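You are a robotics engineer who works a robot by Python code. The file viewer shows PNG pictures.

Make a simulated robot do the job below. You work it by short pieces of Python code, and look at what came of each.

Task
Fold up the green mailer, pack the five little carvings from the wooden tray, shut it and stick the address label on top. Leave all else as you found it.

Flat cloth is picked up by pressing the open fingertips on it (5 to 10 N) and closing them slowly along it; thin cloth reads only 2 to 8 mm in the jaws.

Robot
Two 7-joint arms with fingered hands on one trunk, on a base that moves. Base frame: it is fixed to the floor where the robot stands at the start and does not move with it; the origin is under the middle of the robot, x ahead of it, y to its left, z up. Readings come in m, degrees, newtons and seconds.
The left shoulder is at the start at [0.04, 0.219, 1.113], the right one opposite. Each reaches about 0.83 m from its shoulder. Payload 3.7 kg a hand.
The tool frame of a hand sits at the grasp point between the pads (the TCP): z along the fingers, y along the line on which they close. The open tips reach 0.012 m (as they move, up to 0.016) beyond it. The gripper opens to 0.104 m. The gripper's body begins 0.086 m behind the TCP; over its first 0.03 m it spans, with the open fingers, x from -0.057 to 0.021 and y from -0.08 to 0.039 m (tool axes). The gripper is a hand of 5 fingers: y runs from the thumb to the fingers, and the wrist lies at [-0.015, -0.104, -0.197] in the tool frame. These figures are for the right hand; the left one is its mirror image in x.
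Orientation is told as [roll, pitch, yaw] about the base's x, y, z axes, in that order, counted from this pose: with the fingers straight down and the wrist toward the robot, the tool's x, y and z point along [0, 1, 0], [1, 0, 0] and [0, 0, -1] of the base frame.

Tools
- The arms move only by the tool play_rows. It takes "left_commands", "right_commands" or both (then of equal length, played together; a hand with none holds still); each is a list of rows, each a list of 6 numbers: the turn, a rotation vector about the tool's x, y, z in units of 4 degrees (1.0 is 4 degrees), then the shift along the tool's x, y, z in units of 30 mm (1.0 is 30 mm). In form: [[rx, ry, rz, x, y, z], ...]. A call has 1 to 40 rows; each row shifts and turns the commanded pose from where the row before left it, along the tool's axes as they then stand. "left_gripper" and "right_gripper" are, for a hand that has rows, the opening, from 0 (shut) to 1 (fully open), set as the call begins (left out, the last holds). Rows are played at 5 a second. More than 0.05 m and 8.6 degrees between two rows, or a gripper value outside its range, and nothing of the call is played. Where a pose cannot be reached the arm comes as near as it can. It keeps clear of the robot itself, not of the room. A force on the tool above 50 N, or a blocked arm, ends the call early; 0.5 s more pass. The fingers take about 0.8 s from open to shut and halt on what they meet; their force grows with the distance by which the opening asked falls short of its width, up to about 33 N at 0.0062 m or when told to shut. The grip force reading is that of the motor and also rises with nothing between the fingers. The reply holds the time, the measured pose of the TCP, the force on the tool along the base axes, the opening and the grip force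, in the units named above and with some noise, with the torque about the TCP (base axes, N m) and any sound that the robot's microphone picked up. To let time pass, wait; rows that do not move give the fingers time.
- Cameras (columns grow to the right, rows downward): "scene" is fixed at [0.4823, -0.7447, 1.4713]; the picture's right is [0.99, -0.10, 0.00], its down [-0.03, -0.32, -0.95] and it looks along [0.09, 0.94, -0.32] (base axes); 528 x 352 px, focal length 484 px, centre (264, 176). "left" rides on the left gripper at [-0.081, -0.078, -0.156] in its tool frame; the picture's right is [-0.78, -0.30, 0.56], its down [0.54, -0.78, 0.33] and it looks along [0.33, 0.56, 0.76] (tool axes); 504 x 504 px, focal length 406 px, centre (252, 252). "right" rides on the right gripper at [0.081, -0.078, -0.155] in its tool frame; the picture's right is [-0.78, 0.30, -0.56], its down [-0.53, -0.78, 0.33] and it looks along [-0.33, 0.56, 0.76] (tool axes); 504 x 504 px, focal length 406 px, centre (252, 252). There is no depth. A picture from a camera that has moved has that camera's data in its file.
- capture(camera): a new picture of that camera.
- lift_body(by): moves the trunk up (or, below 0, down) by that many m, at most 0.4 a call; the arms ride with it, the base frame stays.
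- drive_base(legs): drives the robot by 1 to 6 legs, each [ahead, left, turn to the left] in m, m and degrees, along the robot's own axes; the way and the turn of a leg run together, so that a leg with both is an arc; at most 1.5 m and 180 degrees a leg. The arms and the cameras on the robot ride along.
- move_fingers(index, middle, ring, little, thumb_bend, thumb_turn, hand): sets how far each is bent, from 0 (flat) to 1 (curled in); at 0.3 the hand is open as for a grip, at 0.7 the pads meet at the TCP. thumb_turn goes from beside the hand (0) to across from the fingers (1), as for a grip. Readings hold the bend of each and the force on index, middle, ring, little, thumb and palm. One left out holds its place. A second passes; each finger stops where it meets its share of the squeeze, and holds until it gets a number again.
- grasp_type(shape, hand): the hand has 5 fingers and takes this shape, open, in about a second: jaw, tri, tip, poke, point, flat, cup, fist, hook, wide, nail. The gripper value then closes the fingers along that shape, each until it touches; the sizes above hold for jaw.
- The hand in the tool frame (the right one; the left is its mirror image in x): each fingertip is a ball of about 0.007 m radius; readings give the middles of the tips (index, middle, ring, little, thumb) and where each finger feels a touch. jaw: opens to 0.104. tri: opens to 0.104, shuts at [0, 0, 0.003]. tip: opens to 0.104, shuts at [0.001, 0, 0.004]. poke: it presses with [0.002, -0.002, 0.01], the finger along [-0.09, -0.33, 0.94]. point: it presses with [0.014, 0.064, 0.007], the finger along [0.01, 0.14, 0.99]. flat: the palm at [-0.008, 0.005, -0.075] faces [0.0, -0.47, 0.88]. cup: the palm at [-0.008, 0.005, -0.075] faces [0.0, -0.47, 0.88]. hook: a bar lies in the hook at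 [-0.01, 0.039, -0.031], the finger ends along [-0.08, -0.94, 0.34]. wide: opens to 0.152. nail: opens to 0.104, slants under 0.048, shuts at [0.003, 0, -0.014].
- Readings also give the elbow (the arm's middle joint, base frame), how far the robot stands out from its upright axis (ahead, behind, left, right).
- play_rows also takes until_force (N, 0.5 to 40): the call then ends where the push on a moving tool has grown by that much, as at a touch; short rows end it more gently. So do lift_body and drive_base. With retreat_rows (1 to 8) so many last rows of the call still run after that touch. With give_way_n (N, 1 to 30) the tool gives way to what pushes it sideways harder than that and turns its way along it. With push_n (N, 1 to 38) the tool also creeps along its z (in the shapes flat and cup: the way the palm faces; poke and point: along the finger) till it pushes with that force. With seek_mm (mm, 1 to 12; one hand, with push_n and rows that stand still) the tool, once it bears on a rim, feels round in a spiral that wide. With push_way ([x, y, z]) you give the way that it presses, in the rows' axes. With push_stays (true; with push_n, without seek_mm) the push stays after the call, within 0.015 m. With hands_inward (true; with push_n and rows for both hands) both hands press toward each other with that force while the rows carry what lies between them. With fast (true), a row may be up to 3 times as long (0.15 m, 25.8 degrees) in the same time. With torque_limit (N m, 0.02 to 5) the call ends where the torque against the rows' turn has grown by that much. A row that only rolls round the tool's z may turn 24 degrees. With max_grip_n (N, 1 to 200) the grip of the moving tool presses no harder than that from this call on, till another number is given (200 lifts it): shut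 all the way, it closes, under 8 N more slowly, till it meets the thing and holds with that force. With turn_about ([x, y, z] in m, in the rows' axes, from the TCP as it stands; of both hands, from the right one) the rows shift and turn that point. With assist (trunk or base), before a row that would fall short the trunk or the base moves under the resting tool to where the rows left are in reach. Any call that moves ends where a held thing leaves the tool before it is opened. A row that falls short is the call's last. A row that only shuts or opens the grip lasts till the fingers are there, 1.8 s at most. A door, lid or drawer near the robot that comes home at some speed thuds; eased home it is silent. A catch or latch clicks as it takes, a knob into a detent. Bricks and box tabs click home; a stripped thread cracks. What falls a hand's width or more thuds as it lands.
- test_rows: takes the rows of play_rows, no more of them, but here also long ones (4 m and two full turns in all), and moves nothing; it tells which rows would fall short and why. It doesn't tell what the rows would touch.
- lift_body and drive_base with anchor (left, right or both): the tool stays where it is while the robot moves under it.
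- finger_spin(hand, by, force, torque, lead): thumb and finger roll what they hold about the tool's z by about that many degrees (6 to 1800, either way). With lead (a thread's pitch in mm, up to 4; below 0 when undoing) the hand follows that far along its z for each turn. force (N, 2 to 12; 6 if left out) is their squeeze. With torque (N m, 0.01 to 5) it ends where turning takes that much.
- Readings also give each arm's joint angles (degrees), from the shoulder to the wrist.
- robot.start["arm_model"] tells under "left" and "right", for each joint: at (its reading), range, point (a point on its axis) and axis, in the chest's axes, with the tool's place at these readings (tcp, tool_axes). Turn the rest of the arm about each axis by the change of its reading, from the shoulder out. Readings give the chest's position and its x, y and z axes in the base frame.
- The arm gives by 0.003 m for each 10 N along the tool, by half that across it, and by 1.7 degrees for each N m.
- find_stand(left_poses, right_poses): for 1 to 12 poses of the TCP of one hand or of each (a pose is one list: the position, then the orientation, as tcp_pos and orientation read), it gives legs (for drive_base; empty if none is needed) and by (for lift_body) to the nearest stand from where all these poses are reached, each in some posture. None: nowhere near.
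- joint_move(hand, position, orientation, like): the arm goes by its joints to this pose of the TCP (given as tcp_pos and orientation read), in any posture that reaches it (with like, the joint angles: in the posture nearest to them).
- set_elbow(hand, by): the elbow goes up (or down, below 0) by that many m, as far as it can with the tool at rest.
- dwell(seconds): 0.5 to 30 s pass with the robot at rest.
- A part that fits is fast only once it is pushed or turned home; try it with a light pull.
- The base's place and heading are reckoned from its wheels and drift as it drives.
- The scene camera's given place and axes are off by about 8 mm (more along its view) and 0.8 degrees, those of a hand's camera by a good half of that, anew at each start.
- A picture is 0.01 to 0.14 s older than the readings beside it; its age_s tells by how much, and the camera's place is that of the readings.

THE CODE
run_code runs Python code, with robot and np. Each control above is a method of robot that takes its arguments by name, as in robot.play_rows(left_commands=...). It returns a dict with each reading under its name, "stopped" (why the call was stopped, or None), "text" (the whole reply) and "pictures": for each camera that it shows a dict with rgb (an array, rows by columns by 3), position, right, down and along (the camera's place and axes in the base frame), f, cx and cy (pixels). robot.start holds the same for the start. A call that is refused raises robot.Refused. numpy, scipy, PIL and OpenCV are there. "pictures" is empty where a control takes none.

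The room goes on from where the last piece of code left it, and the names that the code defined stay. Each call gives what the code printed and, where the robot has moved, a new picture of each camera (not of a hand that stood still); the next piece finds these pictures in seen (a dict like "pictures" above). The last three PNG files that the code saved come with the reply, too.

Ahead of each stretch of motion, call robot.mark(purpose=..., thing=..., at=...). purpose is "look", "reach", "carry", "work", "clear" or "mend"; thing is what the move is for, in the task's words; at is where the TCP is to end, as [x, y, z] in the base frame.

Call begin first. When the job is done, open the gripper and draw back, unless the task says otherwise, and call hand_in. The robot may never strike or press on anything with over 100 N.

Request:
begin()

```text
The code runs in /workdir/runs/start0.
time: 0.0
left_tcp_pos: [0.336, 0.407, 1.1308]
left_orientation: [-0.2, 0.1, 0.1]
left_force: [0.2, -0.3, -1.6]
left_ft_torque: [0.04, -0.03, -0.01]
left_grip_width: 0.1038
left_grasp_force: 0.1
left_shape: jaw
left_bend: [0.3, 0.3, 0.3, 0.3, 0.3, 0.97]
left_finger forces: [0.0, 0.0, 0.0, 0.1, 0.1, 0.1]
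left_fingertips: [[-0.0061, 0.0581, 0.0026], [0.011, 0.0587, 0.0042], [0.0275, 0.0607, -0.0002], [0.0431, 0.0577, -0.0187], [0.0001, -0.0592, 0.0015]]
left_joint angles: [50.3, 92.3, -3.2, 117.6, 96.7, -97.9, 27.7]
left_elbow: [0.045, 0.5351, 1.1356]
right_tcp_pos: [0.4248, 0.0402, 1.0664]
right_orientation: [-0.2, 0.1, 0.0]
right_force: [0.4, -0.5, -0.3]
right_ft_torque: [-0.01, -0.01, -0.01]
right_grip_width: 0.1034
right_grasp_force: 0.1
right_shape: jaw
right_bend: [0.3, 0.3, 0.3, 0.3, 0.3, 0.97]
right_finger forces: [0.1, 0.0, 0.0, 0.0, 0.0, 0.1]
right_fingertips: [[0.0057, 0.0577, 0.0031], [-0.0109, 0.0589, 0.005], [-0.0277, 0.0589, 0.0003], [-0.0429, 0.0572, -0.0184], [-0.0001, -0.0588, 0.0023]]
right_joint angles: [113.5, 12.6, -84.8, 106.0, -102.1, 95.6, -87.8]
right_elbow: [0.3251, -0.2687, 1.2398]
trunk travel left (down, up): [-0.35, 0.121]
robot x, y, heading: [-0.0005, -0.0022, -0.1]
stands out: [0.501, 0.374, 0.603, 0.32]
chest position: [0.0005, 0.002, 1.1117]
chest axes: [[1.0, 0.0, -0.0009], [0.0, 1.0, -0.0021], [0.0009, 0.0021, 1.0]]
at 0 s; pictures: scene, right, left
```

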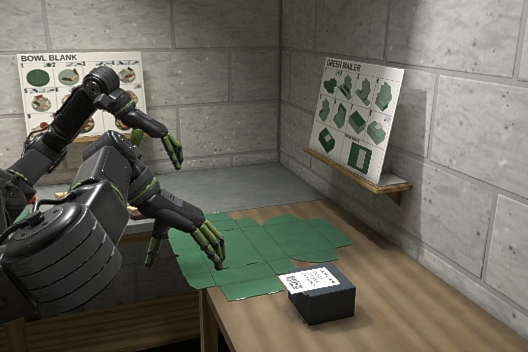

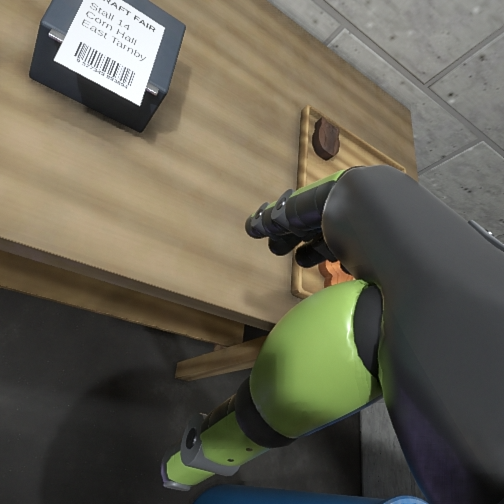

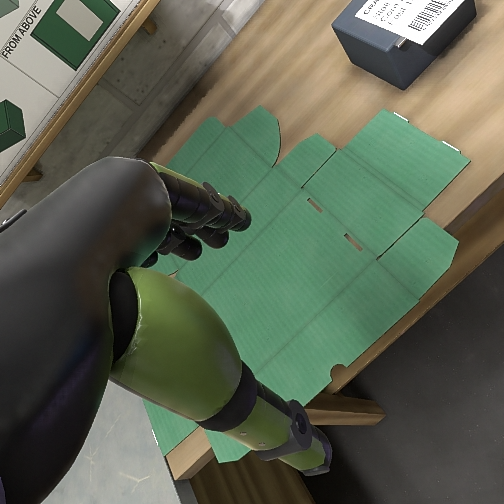

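```python
import numpy as np, cv2, os
from PIL import Image
st = robot.start
print(st.keys())
P = st['pictures']
for k,v in P.items():
    print(k, {kk:(vv if kk!='rgb' else vv.shape) for kk,vv in v.items()})
print(st['arm_model'])
def up(img, box=None, s=3, name='a.png'):
    if box is not None:
        x0,y0,x1,y1 = box
        img = img[y0:y1,x0:x1]
    im = cv2.resize(np.ascontiguousarray(img), None, fx=s, fy=s, interpolation=cv2.INTER_CUBIC)
    Image.fromarray(im).save(name)
up(P['scene']['rgb'], (295,45,420,200), 8, 'a.png')
up(P['scene']['rgb'], None, 3, 'b.png')
up(P['left']['rgb'], None, 3, 'c.png')
```

```text
dict_keys(['stopped', 'text', 'time', 'left_tcp_pos', 'left_orientation', 'left_force', 'left_ft_torque', 'left_grip_width', 'left_grasp_force', 'left_shape', 'left_bend', 'left_finger forces', 'left_fingertips', 'left_joint angles', 'left_elbow', 'right_tcp_pos', 'right_orientation', 'right_force', 'right_ft_torque', 'right_grip_width', 'right_grasp_force', 'right_shape', 'right_bend', 'right_finger forces', 'right_fingertips', 'right_joint angles', 'right_elbow', 'trunk travel left (down, up)', 'robot x, y, heading', 'stands out', 'chest position', 'chest axes', 'pictures', 'arm_model'])
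scene {'position': array([ 0.4823, -0.7447,  1.4713]), 'right': array([ 0.995 , -0.0998,  0.    ]), 'down': array([-0.032 , -0.3193, -0.9471]), 'along': array([ 0.0945,  0.9424, -0.3209]), 'f': 483.6, 'cx': 264.0, 'cy': 176.0, 'age_s': 0.042, 'rgb': (352, 528, 3)}
right {'position': array([0.3467, 0.1207, 1.224 ]), 'right': array([ 0.2984, -0.7747,  0.5574]), 'down': array([-0.7762, -0.5369, -0.3306]), 'along': array([ 0.5554, -0.3341, -0.7615]), 'f': 406.3, 'cx': 252.0, 'cy': 252.0, 'age_s': 0.038, 'rgb': (504, 504, 3)}
left {'position': array([0.2581, 0.3258, 1.2854]), 'right': array([-0.2955, -0.7765, -0.5564]), 'down': array([-0.7769,  0.5344, -0.3331]), 'along': array([ 0.556 ,  0.3339, -0.7611]), 'f': 406.3, 'cx': 252.0, 'cy': 252.0, 'age_s': 0.05, 'rgb': (504, 504, 3)}
{'left': {'at': [50.27, 92.33, -3.18, 117.63, 96.71, -97.89, 27.72], 'range': [[-66.0, 170.0], [-23.0, 147.0], [-147.0, 147.0], [2.0, 144.0], [-164.0, 164.0], [-115.0, 115.0], [-172.0, 172.0]], 'point': [[0.039, 0.1483, 0.0009], [0.039, 0.2168, 0.0011], [0.036, 0.3119, 0.0037], [0.0427, 0.5338, 0.0246], [0.1062, 0.5081, 0.0916], [0.2291, 0.416, 0.2183], [0.2622, 0.4161, 0.1744]], 'axis': [[0.0, -1.0, -0.0021], [0.6384, -0.0016, 0.7697], [0.0313, -0.9991, -0.028], [0.7324, 0.042, -0.6795], [-0.6171, 0.4627, -0.6365], [-0.3713, -0.8844, -0.2829], [-0.6025, -0.0023, 0.7981]], 'slides': [False, False, False, False, False, False, False], 'tcp': [0.3337, 0.4016, 0.0211], 'tool_axes': [[0.0001, 1.0, 0.003], [1.0, -0.0001, 0.0009], [0.0009, 0.003, -1.0]]}, 'right': {'at': [113.54, 12.64, -84.77, 105.96, -102.06, 95.63, -87.84], 'range': [[-66.0, 170.0], [-23.0, 147.0], [-147.0, 147.0], [2.0, 144.0], [-164.0, 164.0], [-115.0, 115.0], [-172.0, 172.0]], 'point': [[0.039, -0.1529, 0.0003], [0.039, -0.2214, 0.0002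], [0.1241, -0.2423, 0.0373], [0.3259, -0.2717, 0.1274], [0.3356, -0.1774, 0.1413], [0.3179, 0.0206, 0.1531], [0.3511, 0.0207, 0.1092]], 'axis': [[0.0, -1.0, -0.0021], [0.4003, 0.0019, -0.9164], [0.8942, -0.2197, 0.3901], [-0.4169, -0.0909, 0.9044], [-0.0889, 0.9943, 0.0589], [-0.7975, -0.0357, -0.6023], [0.6026, 0.0025, -0.7981]], 'slides': [False, False, False, False, False, False, False], 'tcp': [0.4226, 0.0362, -0.044], 'tool_axes': [[0.0001, 1.0, 0.0032], [1.0, -0.0001, 0.001], [0.001, 0.0032, -1.0]]}}
at 0 s; pictures: a.png, b.png, c.png
```

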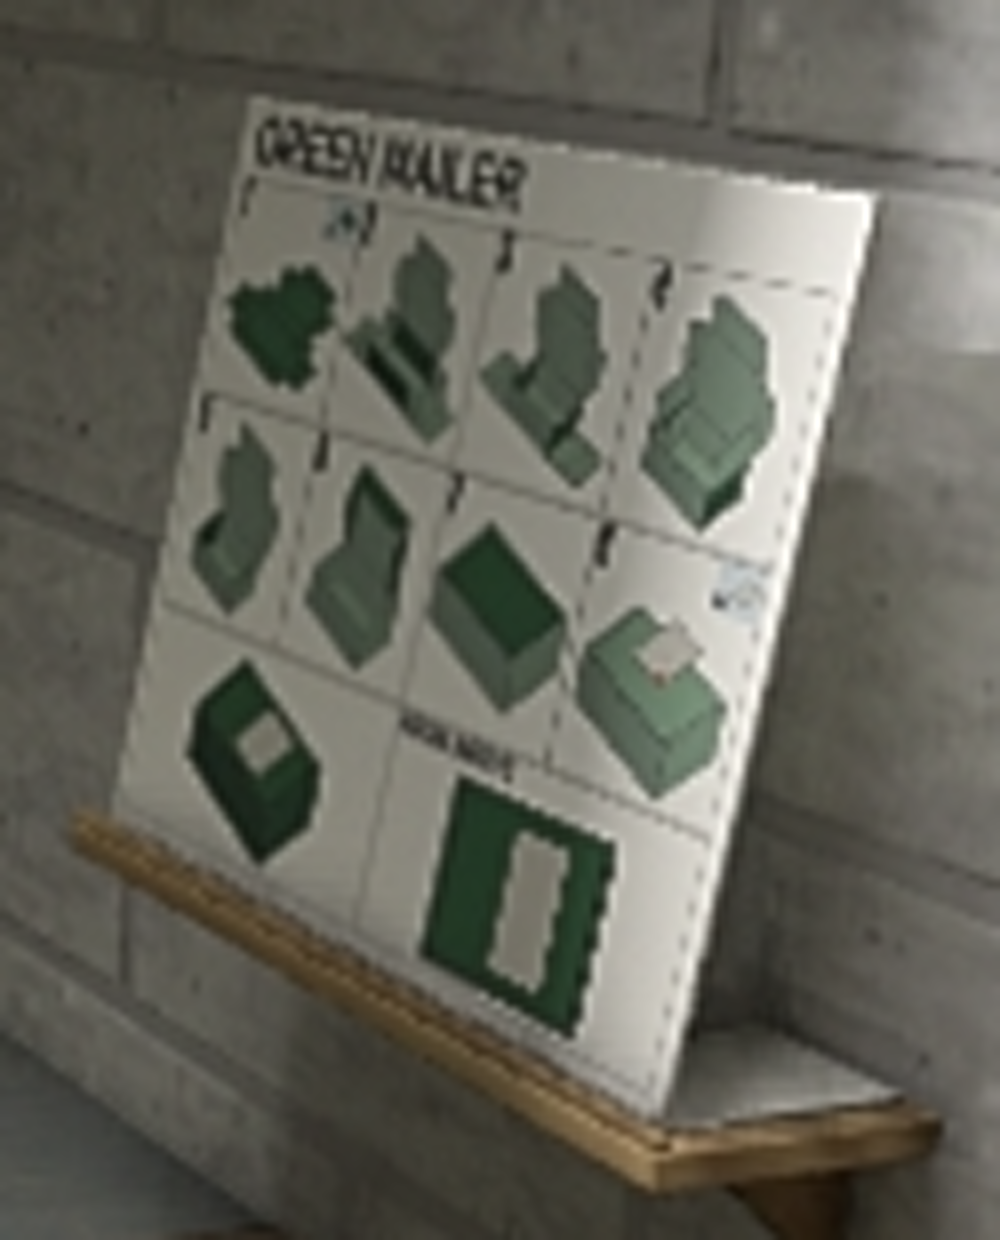

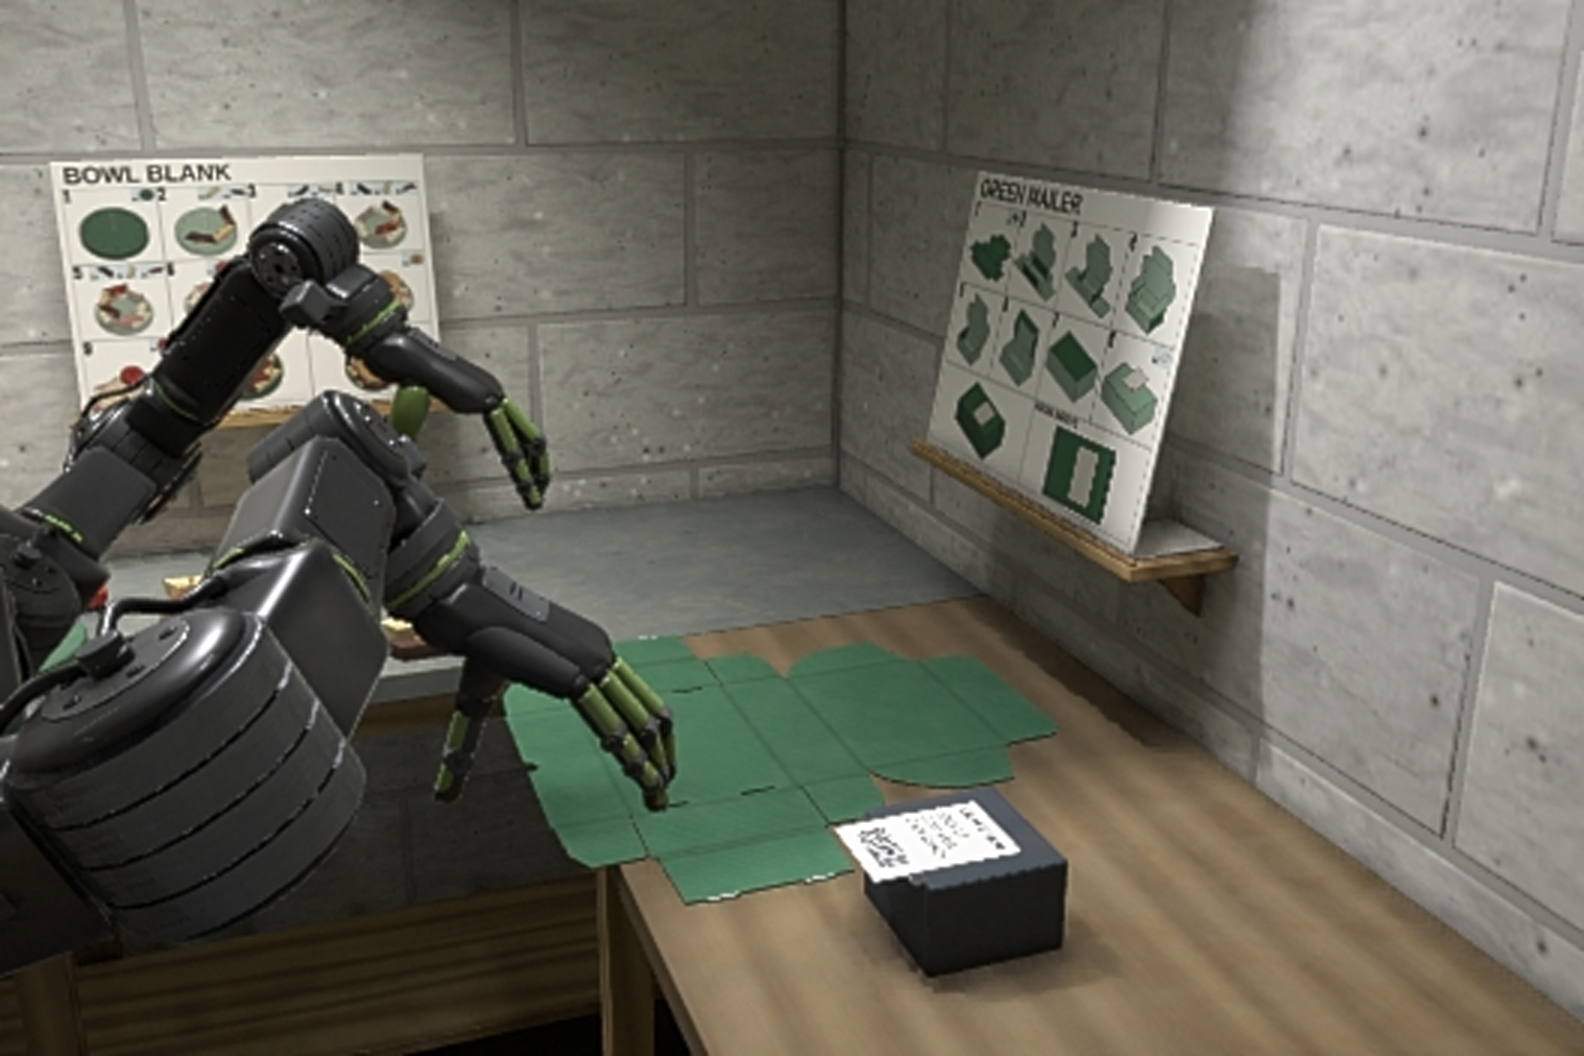

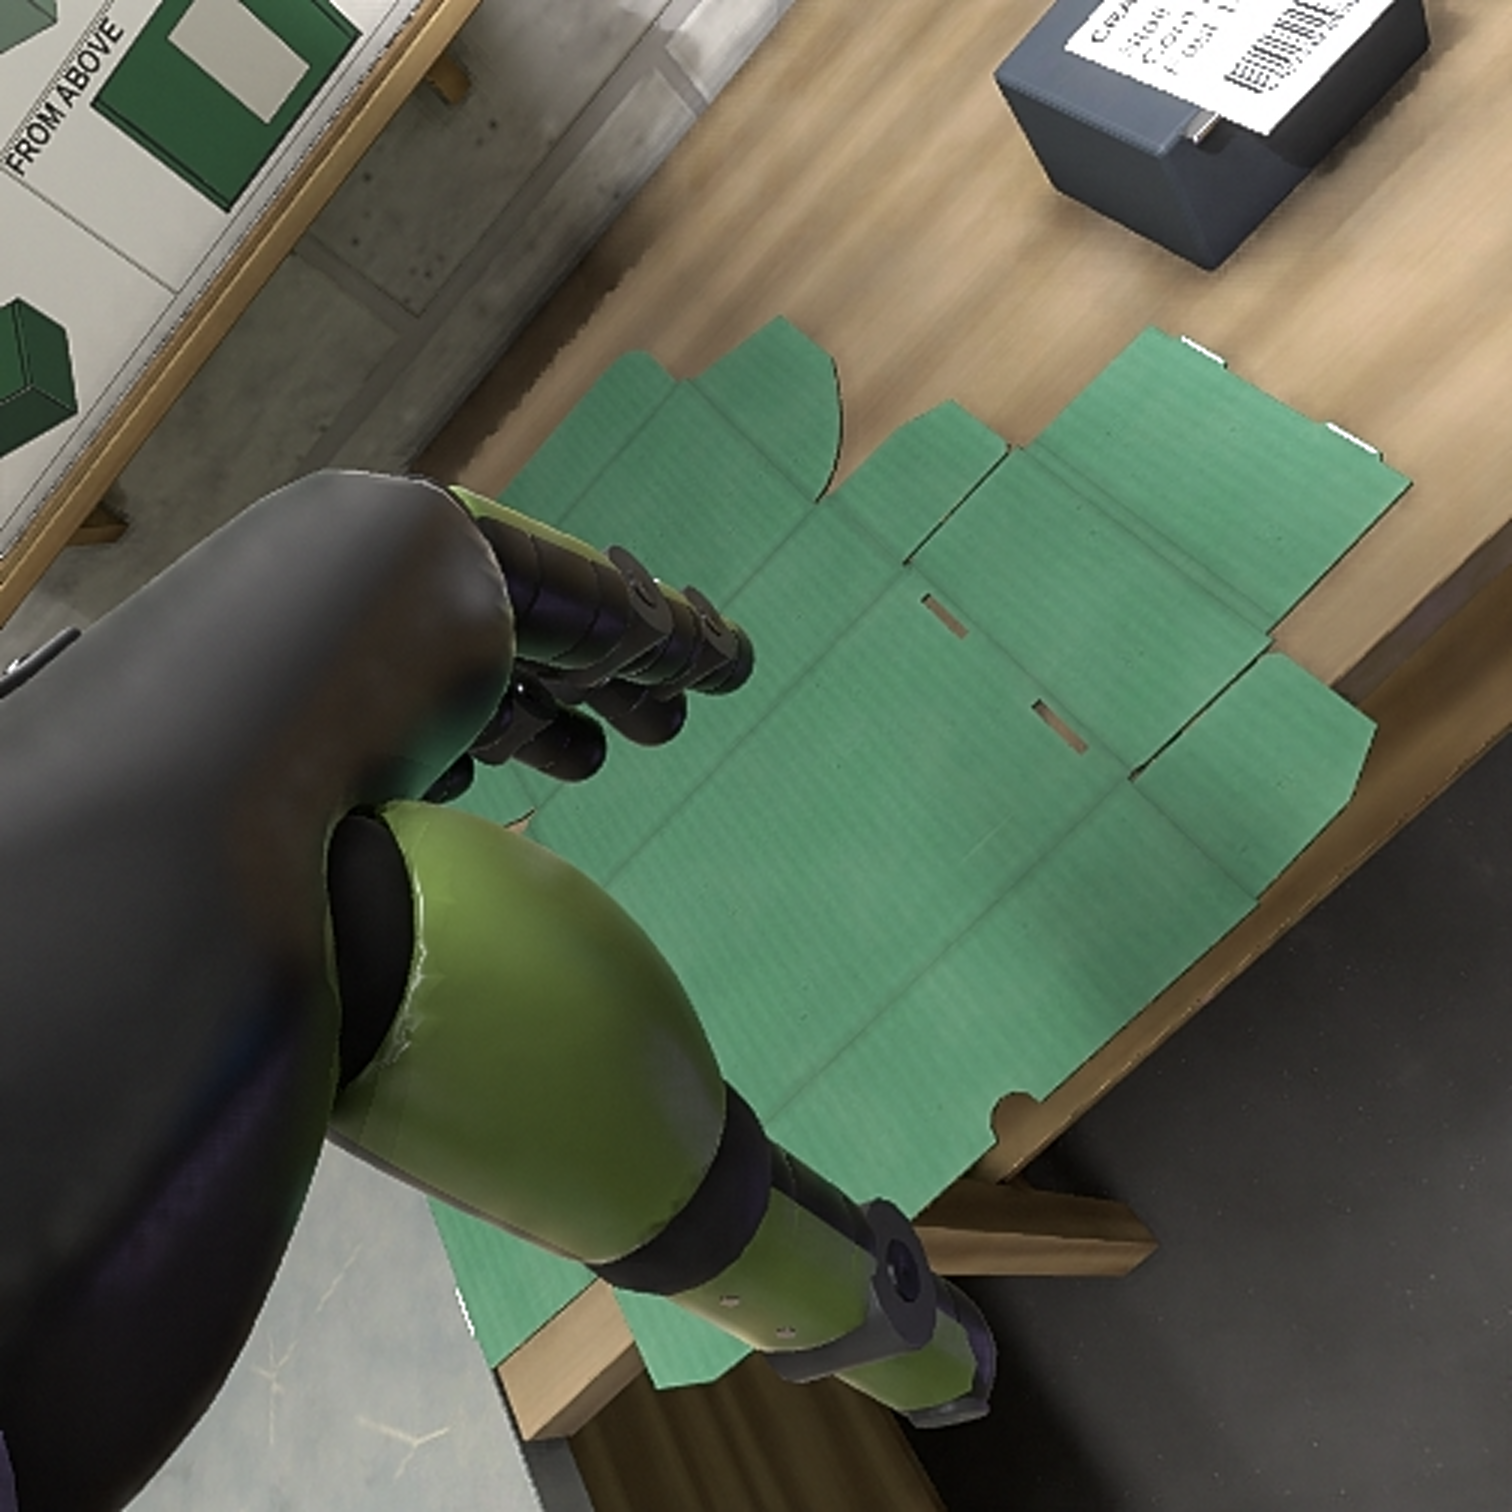

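```python
def avgcap(cam, n=6):
    acc=None; pos=[]; R=[]
    for i in range(n):
        r=robot.capture(camera=cam)
        p=r['pictures'][cam]
        acc = p['rgb'].astype(np.float32) if acc is None else acc+p['rgb']
        pos.append(p['position']); R.append([p['right'],p['down'],p['along']])
    q=dict(p); q['rgb']=np.clip(acc/n+0.5,0,255).astype(np.uint8)
    q['position']=np.mean(pos,0); Rm=np.mean(R,0); u,s,vt=np.linalg.svd(Rm); Rm=u@vt
    q['right'],q['down'],q['along']=Rm
    return q
def ray(p,u,v):
    d=np.array(p['right'])*(u-p['cx'])/p['f']+np.array(p['down'])*(v-p['cy'])/p['f']+np.array(p['along'])
    return np.array(p['position']), d/np.linalg.norm(d)
def onz(p,u,v,z):
    o,d=ray(p,u,v); return o+d*(z-o[2])/d[2]
def proj(p,X):
    X=np.asarray(X,float)-np.array(p['position'])
    z=X@np.array(p['along'])
    return np.stack([p['cx']+p['f']*(X@np.array(p['right']))/z, p['cy']+p['f']*(X@np.array(p['down']))/z],-1)
def tri(*obs):
    A=np.zeros((3,3)); b=np.zeros(3); rs=[]
    for p,u,v in obs:
        o,d=ray(p,u,v); M=np.eye(3)-np.outer(d,d); A+=M; b+=M@o; rs.append((o,M))
    X=np.linalg.solve(A,b)
    return X,[float(np.linalg.norm(M@(X-o))) for o,M in rs]
np.set_printoptions(precision=4,suppress=True,linewidth=160)
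S0=avgcap('scene'); L0=avgcap('left'); R0=avgcap('right')
pairs={'inner R near':((688,903),(1412,483)),'inner R far':((855,869),(1153,326)),'dust R tip':((1014,778),(781,316)),'tuck R tip':((1057,733),(640,350)),
'lid hinge R':((869,772),(819,502)),'front wall R base':((633,819),(1131,778)),'back wall R base':((803,787),(905,565)),
'label near-left':((834,826),(1270,135)),'label far-left':((975,800),(1064,49))}
for k,(a,b) in pairs.items():
    print(k, tri((S0,a[0]/3,a[1]/3),(L0,b[0]/3,b[1]/3)))
up(S0['rgb'],(150,190,380,335),6,'a.png')
up(R0['rgb'],None,3,'b.png')
up(S0['rgb'], (295,45,420,200), 8, 'c.png')
print(robot.capture(camera='scene')['text'][:300])
```

```text
inner R near (array([0.5066, 0.2321, 0.8394]), [0.00879446009886526, 0.008794460098865376])
inner R far (array([0.6411, 0.2662, 0.8418]), [0.009043436130665626, 0.00904343613066545])
dust R tip (array([0.8059, 0.4063, 0.8422]), [0.010551251785444804, 0.01055125178544455])
tuck R tip (array([0.8684, 0.4909, 0.8414]), [0.009756212656739, 0.009756212656738756])
lid hinge R (array([0.6781, 0.4337, 0.84  ]), [0.01071496641501336, 0.010714966415013336])
front wall R base (array([0.4643, 0.3729, 0.835 ]), [0.009659607207898222, 0.009659607207898295])
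back wall R base (array([0.6148, 0.4111, 0.8389]), [0.009686710521414113, 0.009686710521414343])
label near-left (array([0.6153, 0.2066, 0.917 ]), [0.008595371612105194, 0.008595371612105135])
label far-left (array([0.7282, 0.2355, 0.9175]), [0.008709328378020367, 0.008709328378020489])
taken
at 0 s; pictures: a.png, b.png, c.png
```

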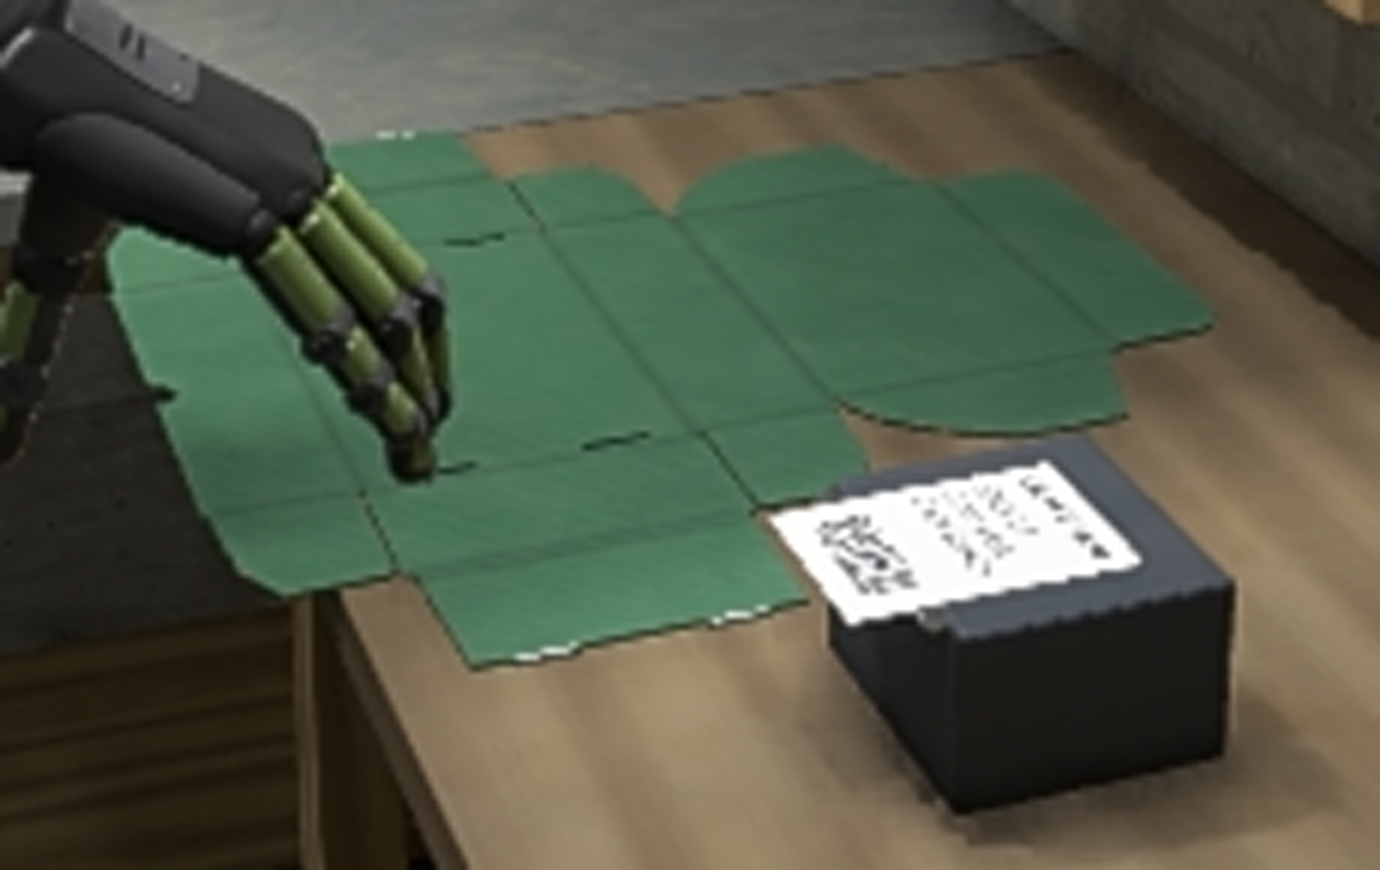

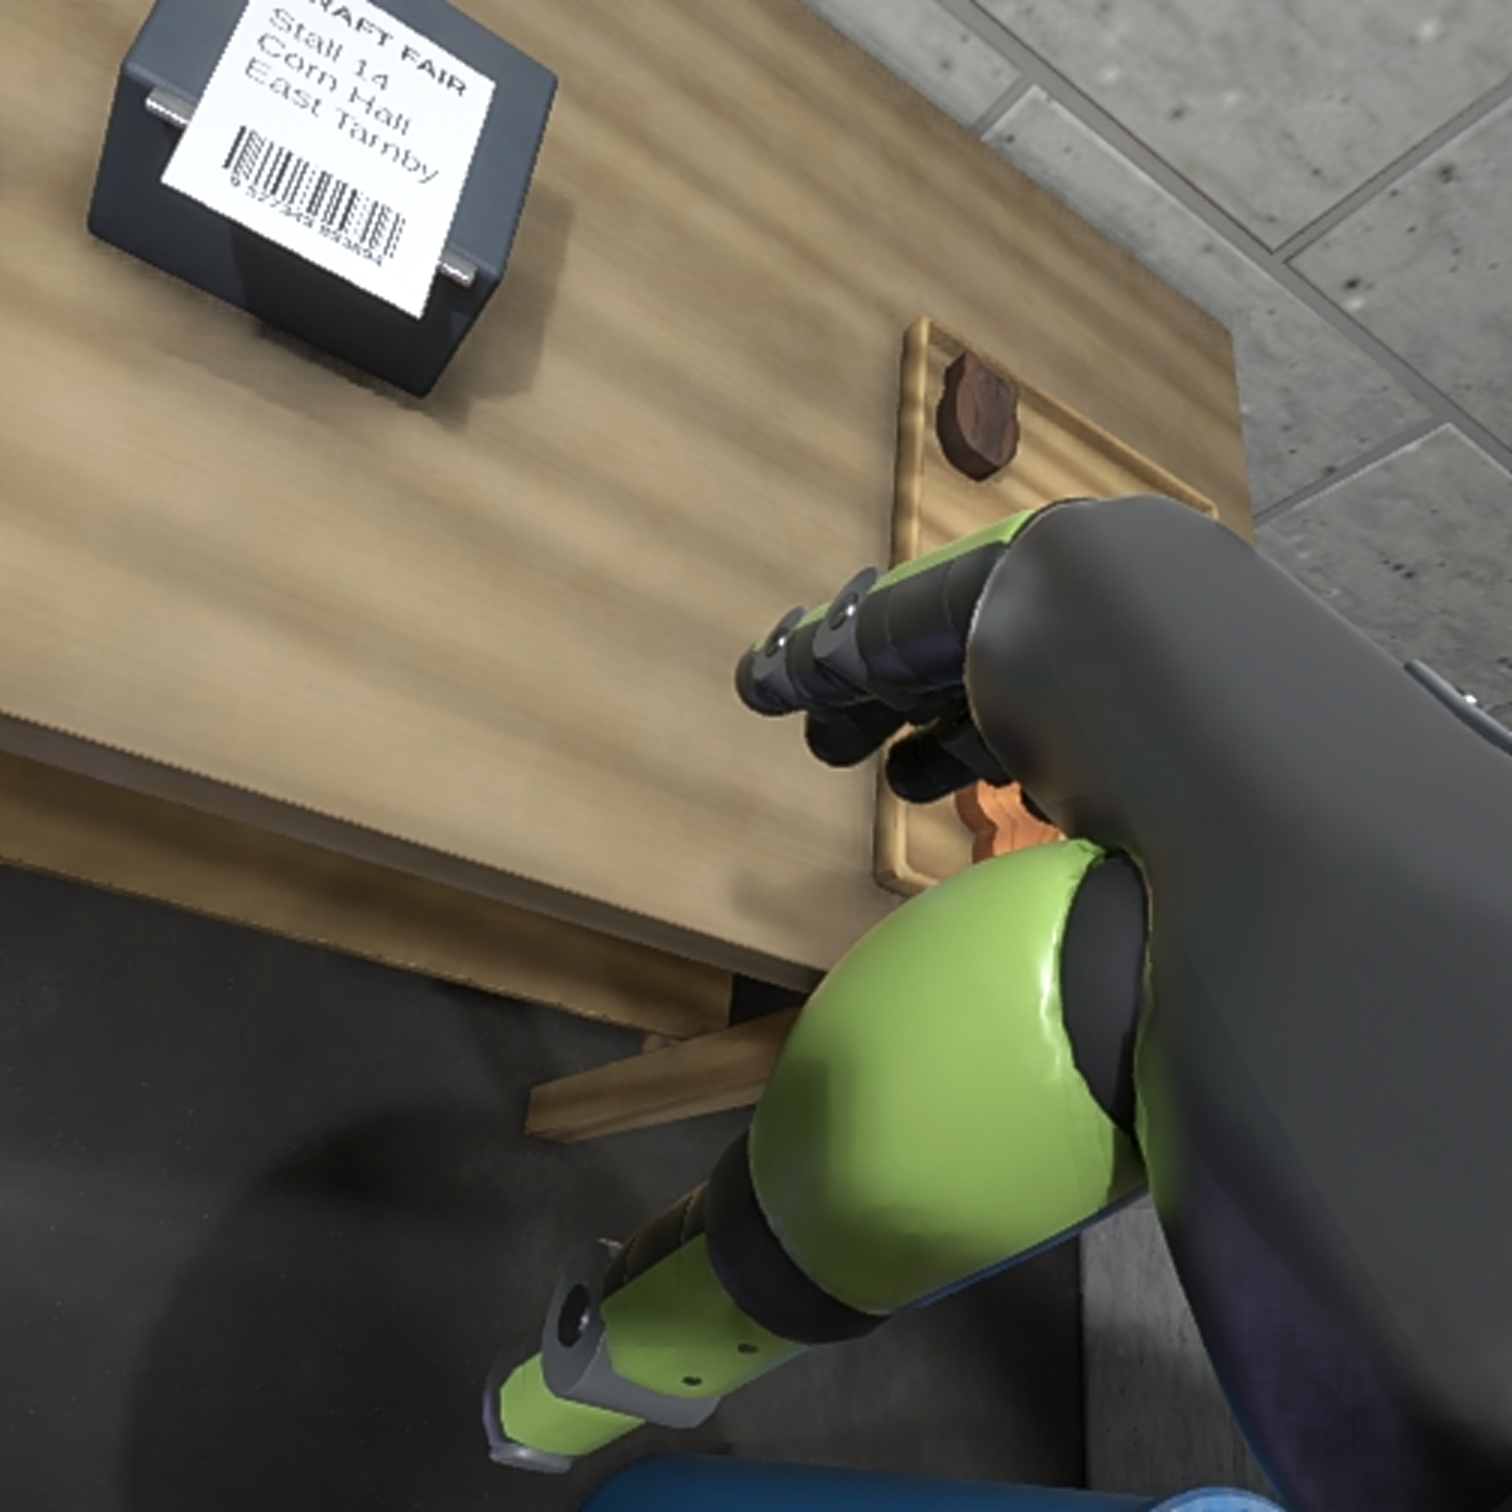

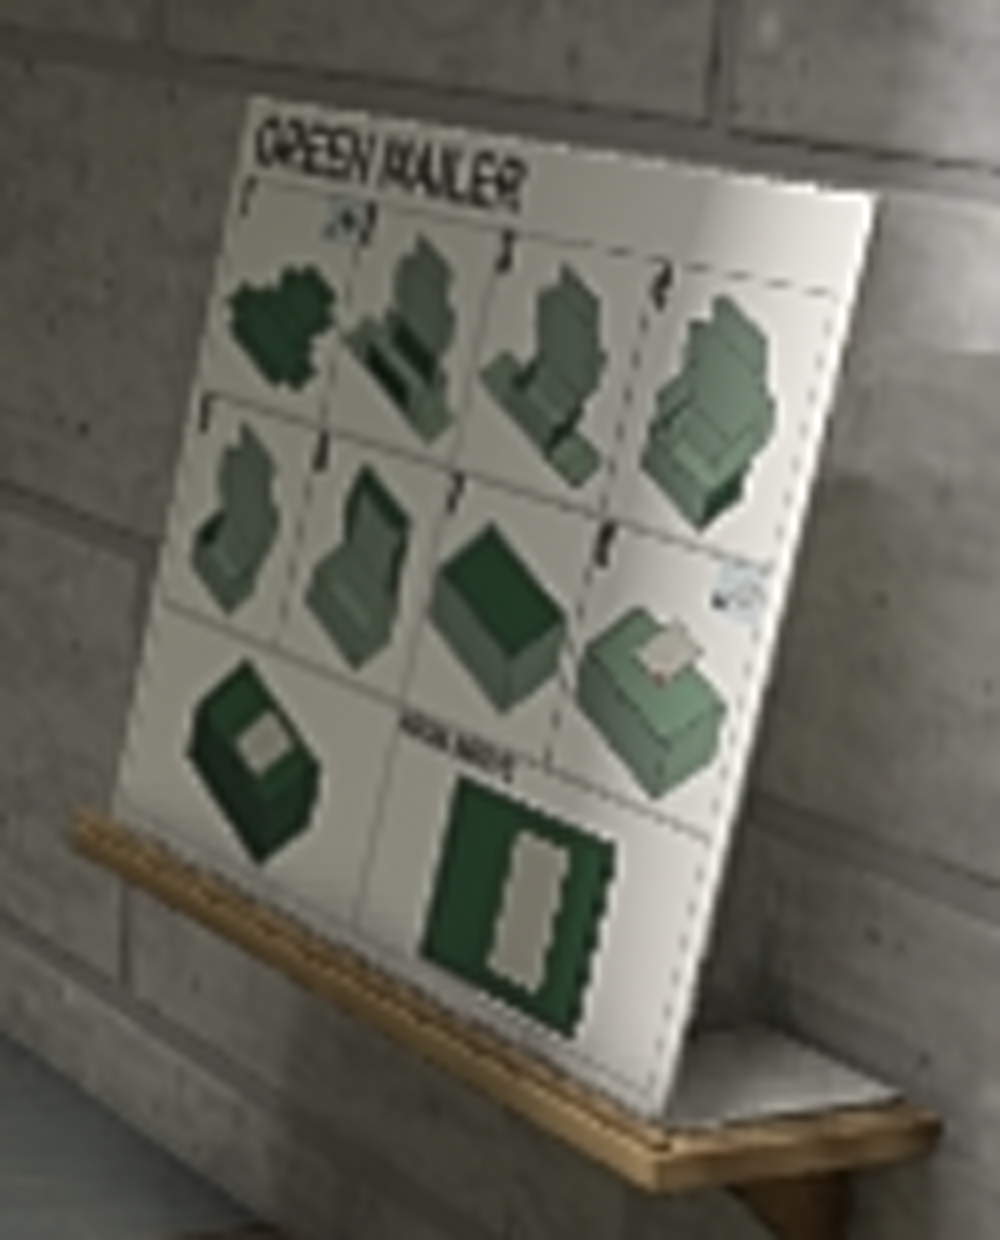

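```python
def rect(p,z,xr=(0.35,1.0),yr=(-0.05,0.95),res=0.001,grid=0.05,frame=None):
    # image: up = +x, left = +y
    xs=np.arange(xr[1],xr[0],-res); ys=np.arange(yr[1],yr[0],-res)
    Xg,Yg=np.meshgrid(xs,ys,indexing='ij')
    Pw=np.stack([Xg,Yg,np.full_like(Xg,z)],-1)
    if frame is not None:
        o,Rm=frame; Pw=Pw@Rm.T+o
    uv=proj(p,Pw).astype(np.float32)-0.5
    im=cv2.remap(p['rgb'],uv[...,0],uv[...,1],cv2.INTER_CUBIC)
    dep=(Pw-np.array(p['position']))@np.array(p['along']); im[dep<=0]=0
    im=np.ascontiguousarray(im)
    if grid:
        for x in np.arange(np.ceil(xr[0]/grid)*grid,xr[1],grid):
            r=int(round((xr[1]-x)/res)); cv2.line(im,(0,r),(12,r),(255,255,0),1); cv2.putText(im,'%.2f'%x,(14,r+4),0,0.4,(255,255,0),1)
            for y in np.arange(np.ceil(yr[0]/grid)*grid,yr[1],grid):
                c=int(round((yr[1]-y)/res)); cv2.circle(im,(c,r),1,(255,255,0),-1)
        for y in np.arange(np.ceil(yr[0]/grid)*grid,yr[1],grid):
            c=int(round((yr[1]-y)/res)); cv2.line(im,(c,0),(c,12),(255,255,0),1); cv2.putText(im,'%.2f'%y,(c-16,24),0,0.4,(255,255,0),1)
    return im
def save(im,name): Image.fromarray(im).save(name)
save(rect(L0,0.84,res=0.0007),'a.png'); save(rect(S0,0.84,res=0.0007),'b.png'); save(rect(R0,0.84,xr=(0.35,1.2),yr=(-0.7,0.35),res=0.0008),'c.png')
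```

```text
at 0 s; pictures: a.png, b.png, c.png
```

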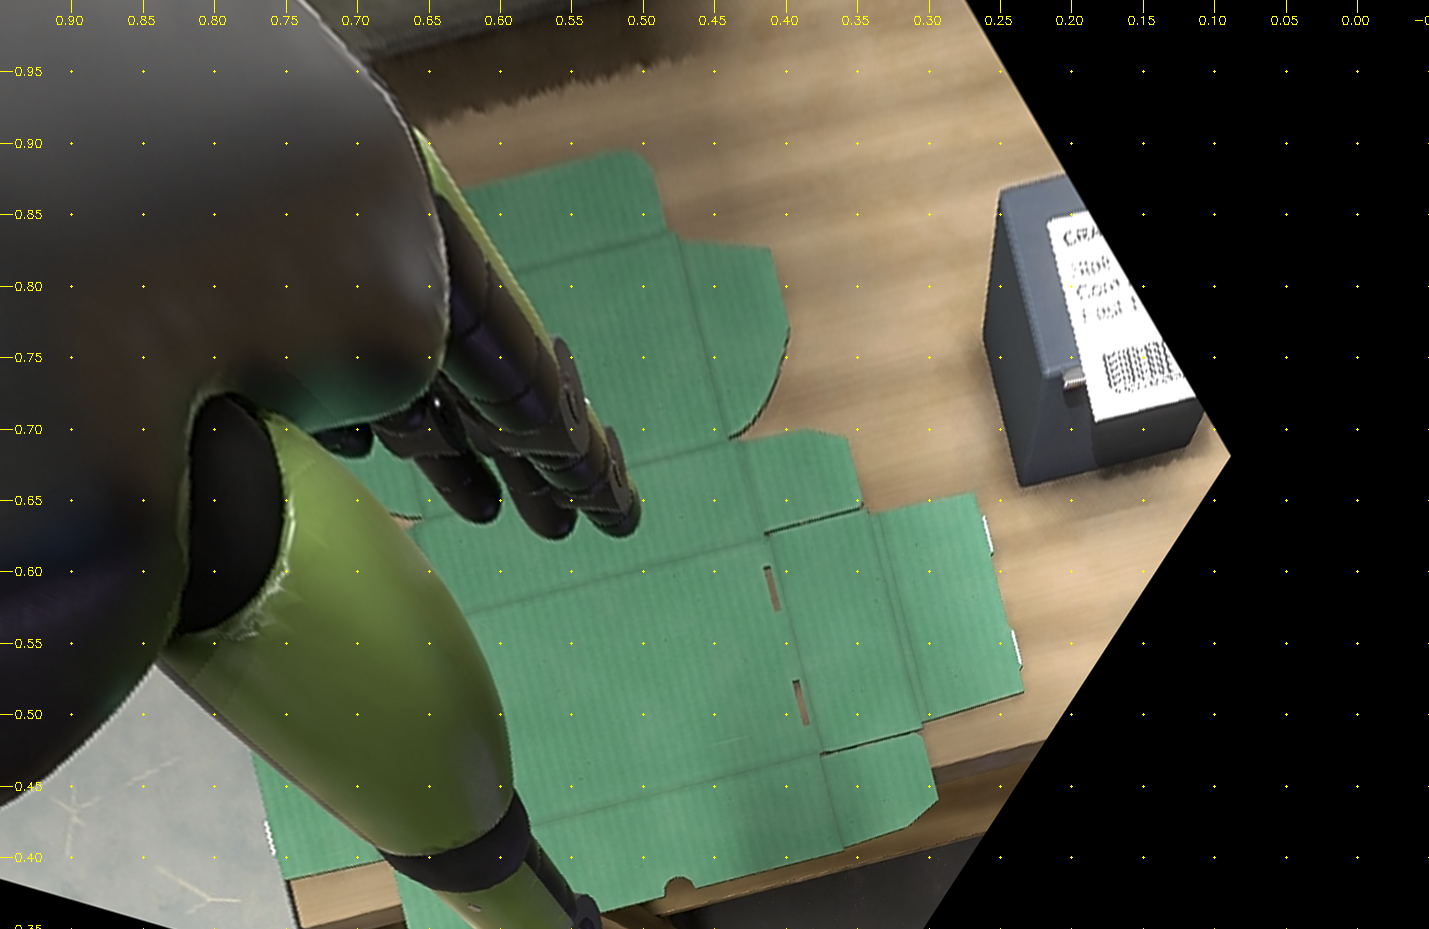

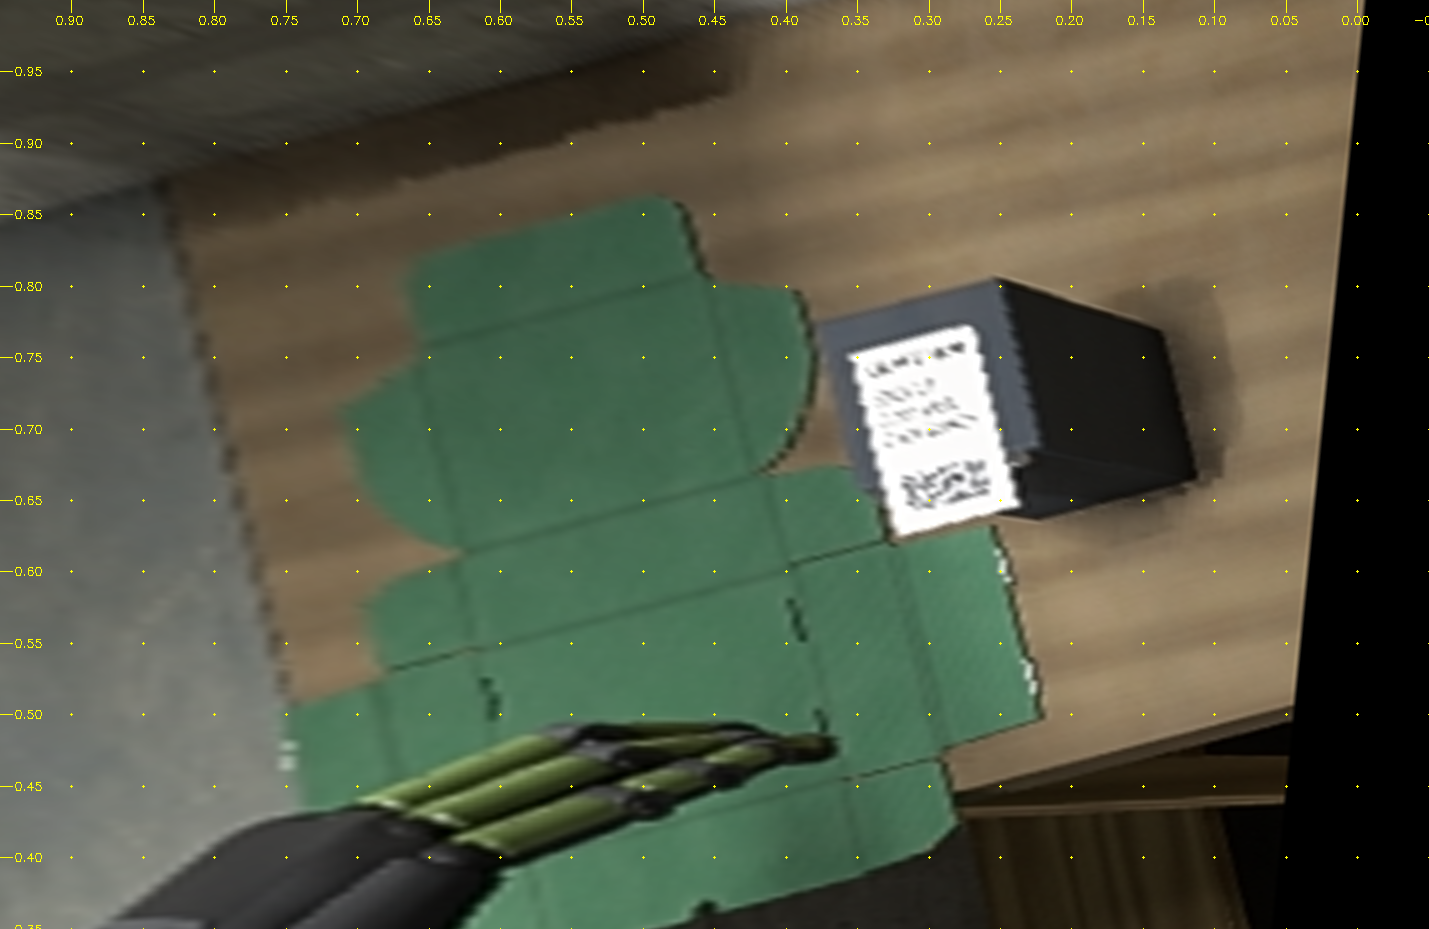

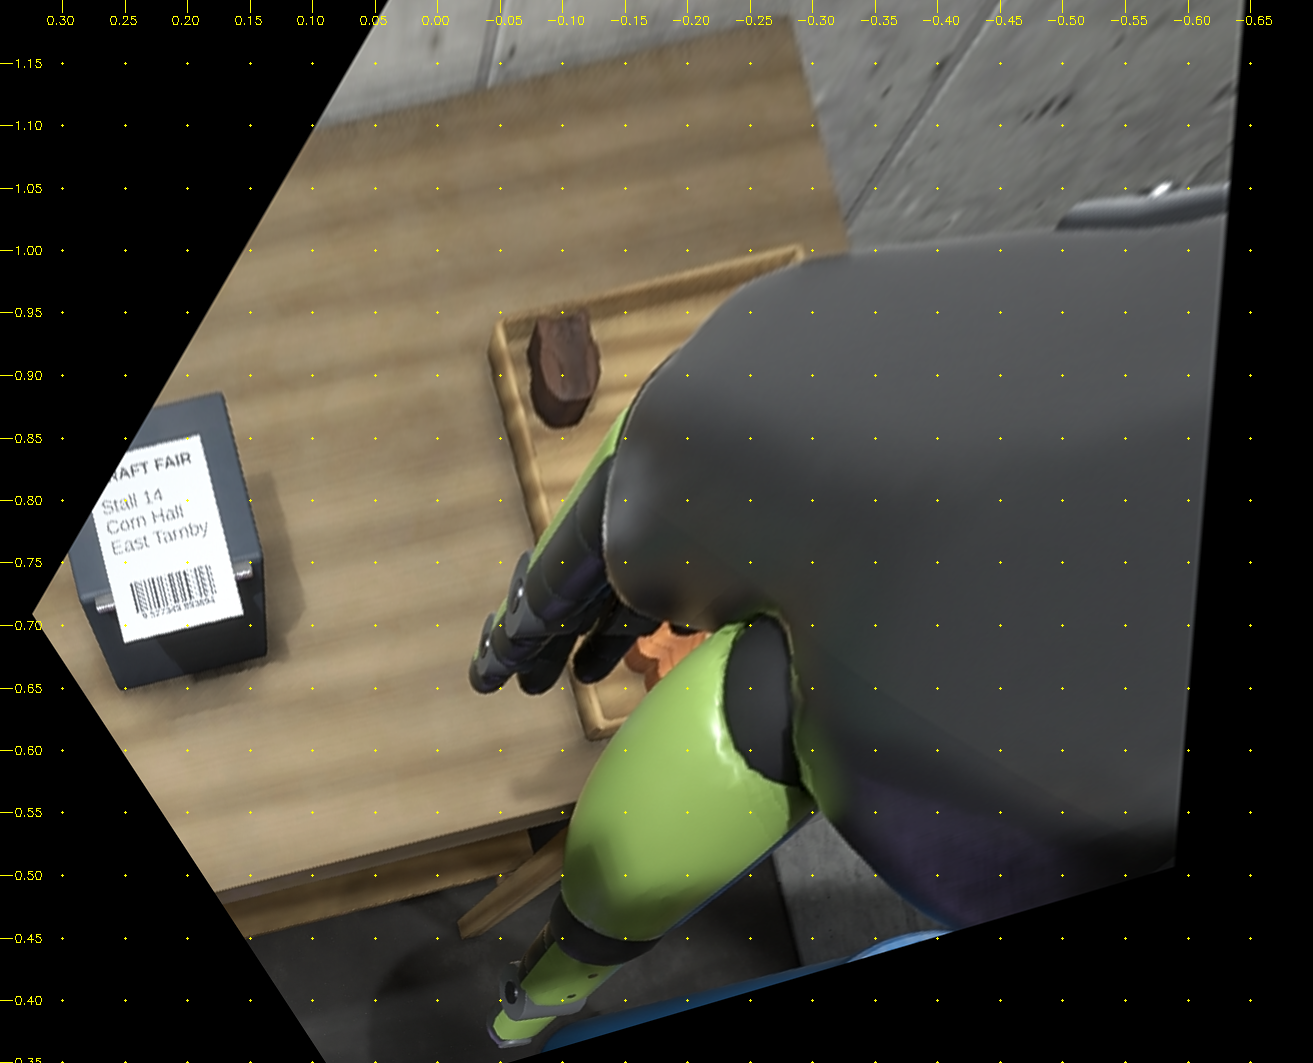

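```python
from scipy.spatial.transform import Rotation as Rot
R_0=np.array([[0,1,0],[1,0,0],[0,0,-1.]]).T
def rpy2R(o): return Rot.from_euler('xyz',o,degrees=True).as_matrix()@R_0
def R2rpy(R): return Rot.from_matrix(R@R_0.T).as_euler('xyz',degrees=True)
def pose(r,h): return np.array(r[h+'_tcp_pos']), rpy2R(r[h+'_orientation'])
def tips(r,h):
    p,R=pose(r,h); return p+np.array(r[h+'_fingertips'])@R.T
def crop(p,box,s,pts=None,rad=None,grid=10,col=(255,0,0)):
    x0,y0,x1,y1=box
    im=cv2.resize(np.ascontiguousarray(p['rgb'][y0:y1,x0:x1]),None,fx=s,fy=s,interpolation=cv2.INTER_CUBIC)
    if grid:
        for x in range((x0//grid+1)*grid,x1,grid):
            cv2.line(im,((x-x0)*s,0),((x-x0)*s,6),(255,255,0),1); cv2.putText(im,str(x),((x-x0)*s-12,18),0,0.4,(255,255,0),1)
        for y in range((y0//grid+1)*grid,y1,grid):
            cv2.line(im,(0,(y-y0)*s),(6,(y-y0)*s),(255,255,0),1); cv2.putText(im,str(y),(8,(y-y0)*s+4),0,0.4,(255,255,0),1)
    if pts is not None:
        for X in pts:
            u,v=proj(p,X); d=(X-np.array(p['position']))@np.array(p['along'])
            if d<=0: continue
            r=(rad*p['f']/d*s) if rad else 2
            cv2.circle(im,(int(round((u-x0)*s)),int(round((v-y0)*s))),int(round(r)),col,1,cv2.LINE_AA)
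    return im
T=np.vstack([tips(st,'left'),tips(st,'right')])
save(crop(S0,(125,125,245,280),8,T,0.007),'a.png')
save(np.hstack([crop(L0,(130,170,280,280),5,T,0.007),crop(L0,(230,394,380,504),5,T,0.007)]),'b.png')
save(np.hstack([crop(R0,(224,170,374,280),5,T,0.007),crop(R0,(124,394,274,504),5,T,0.007)]),'c.png')
for h,p in (('left',L0),('right',R0)):
    t,R=pose(st,h); print(h,R.T@(p['position']-t), R.T@np.array([p['right'],p['down'],p['along']]).T)
```

```text
left [-0.0816 -0.0783 -0.1542] [[-0.7741  0.5369  0.3356]
 [-0.2959 -0.7753  0.5579]
 [ 0.5597  0.3326  0.759 ]]
right [ 0.0799 -0.0784 -0.1577] [[-0.7767 -0.5357 -0.3314]
 [ 0.2974 -0.7756  0.5567]
 [-0.5553  0.3338  0.7617]]
at 0 s; pictures: a.png, b.png, c.png
```

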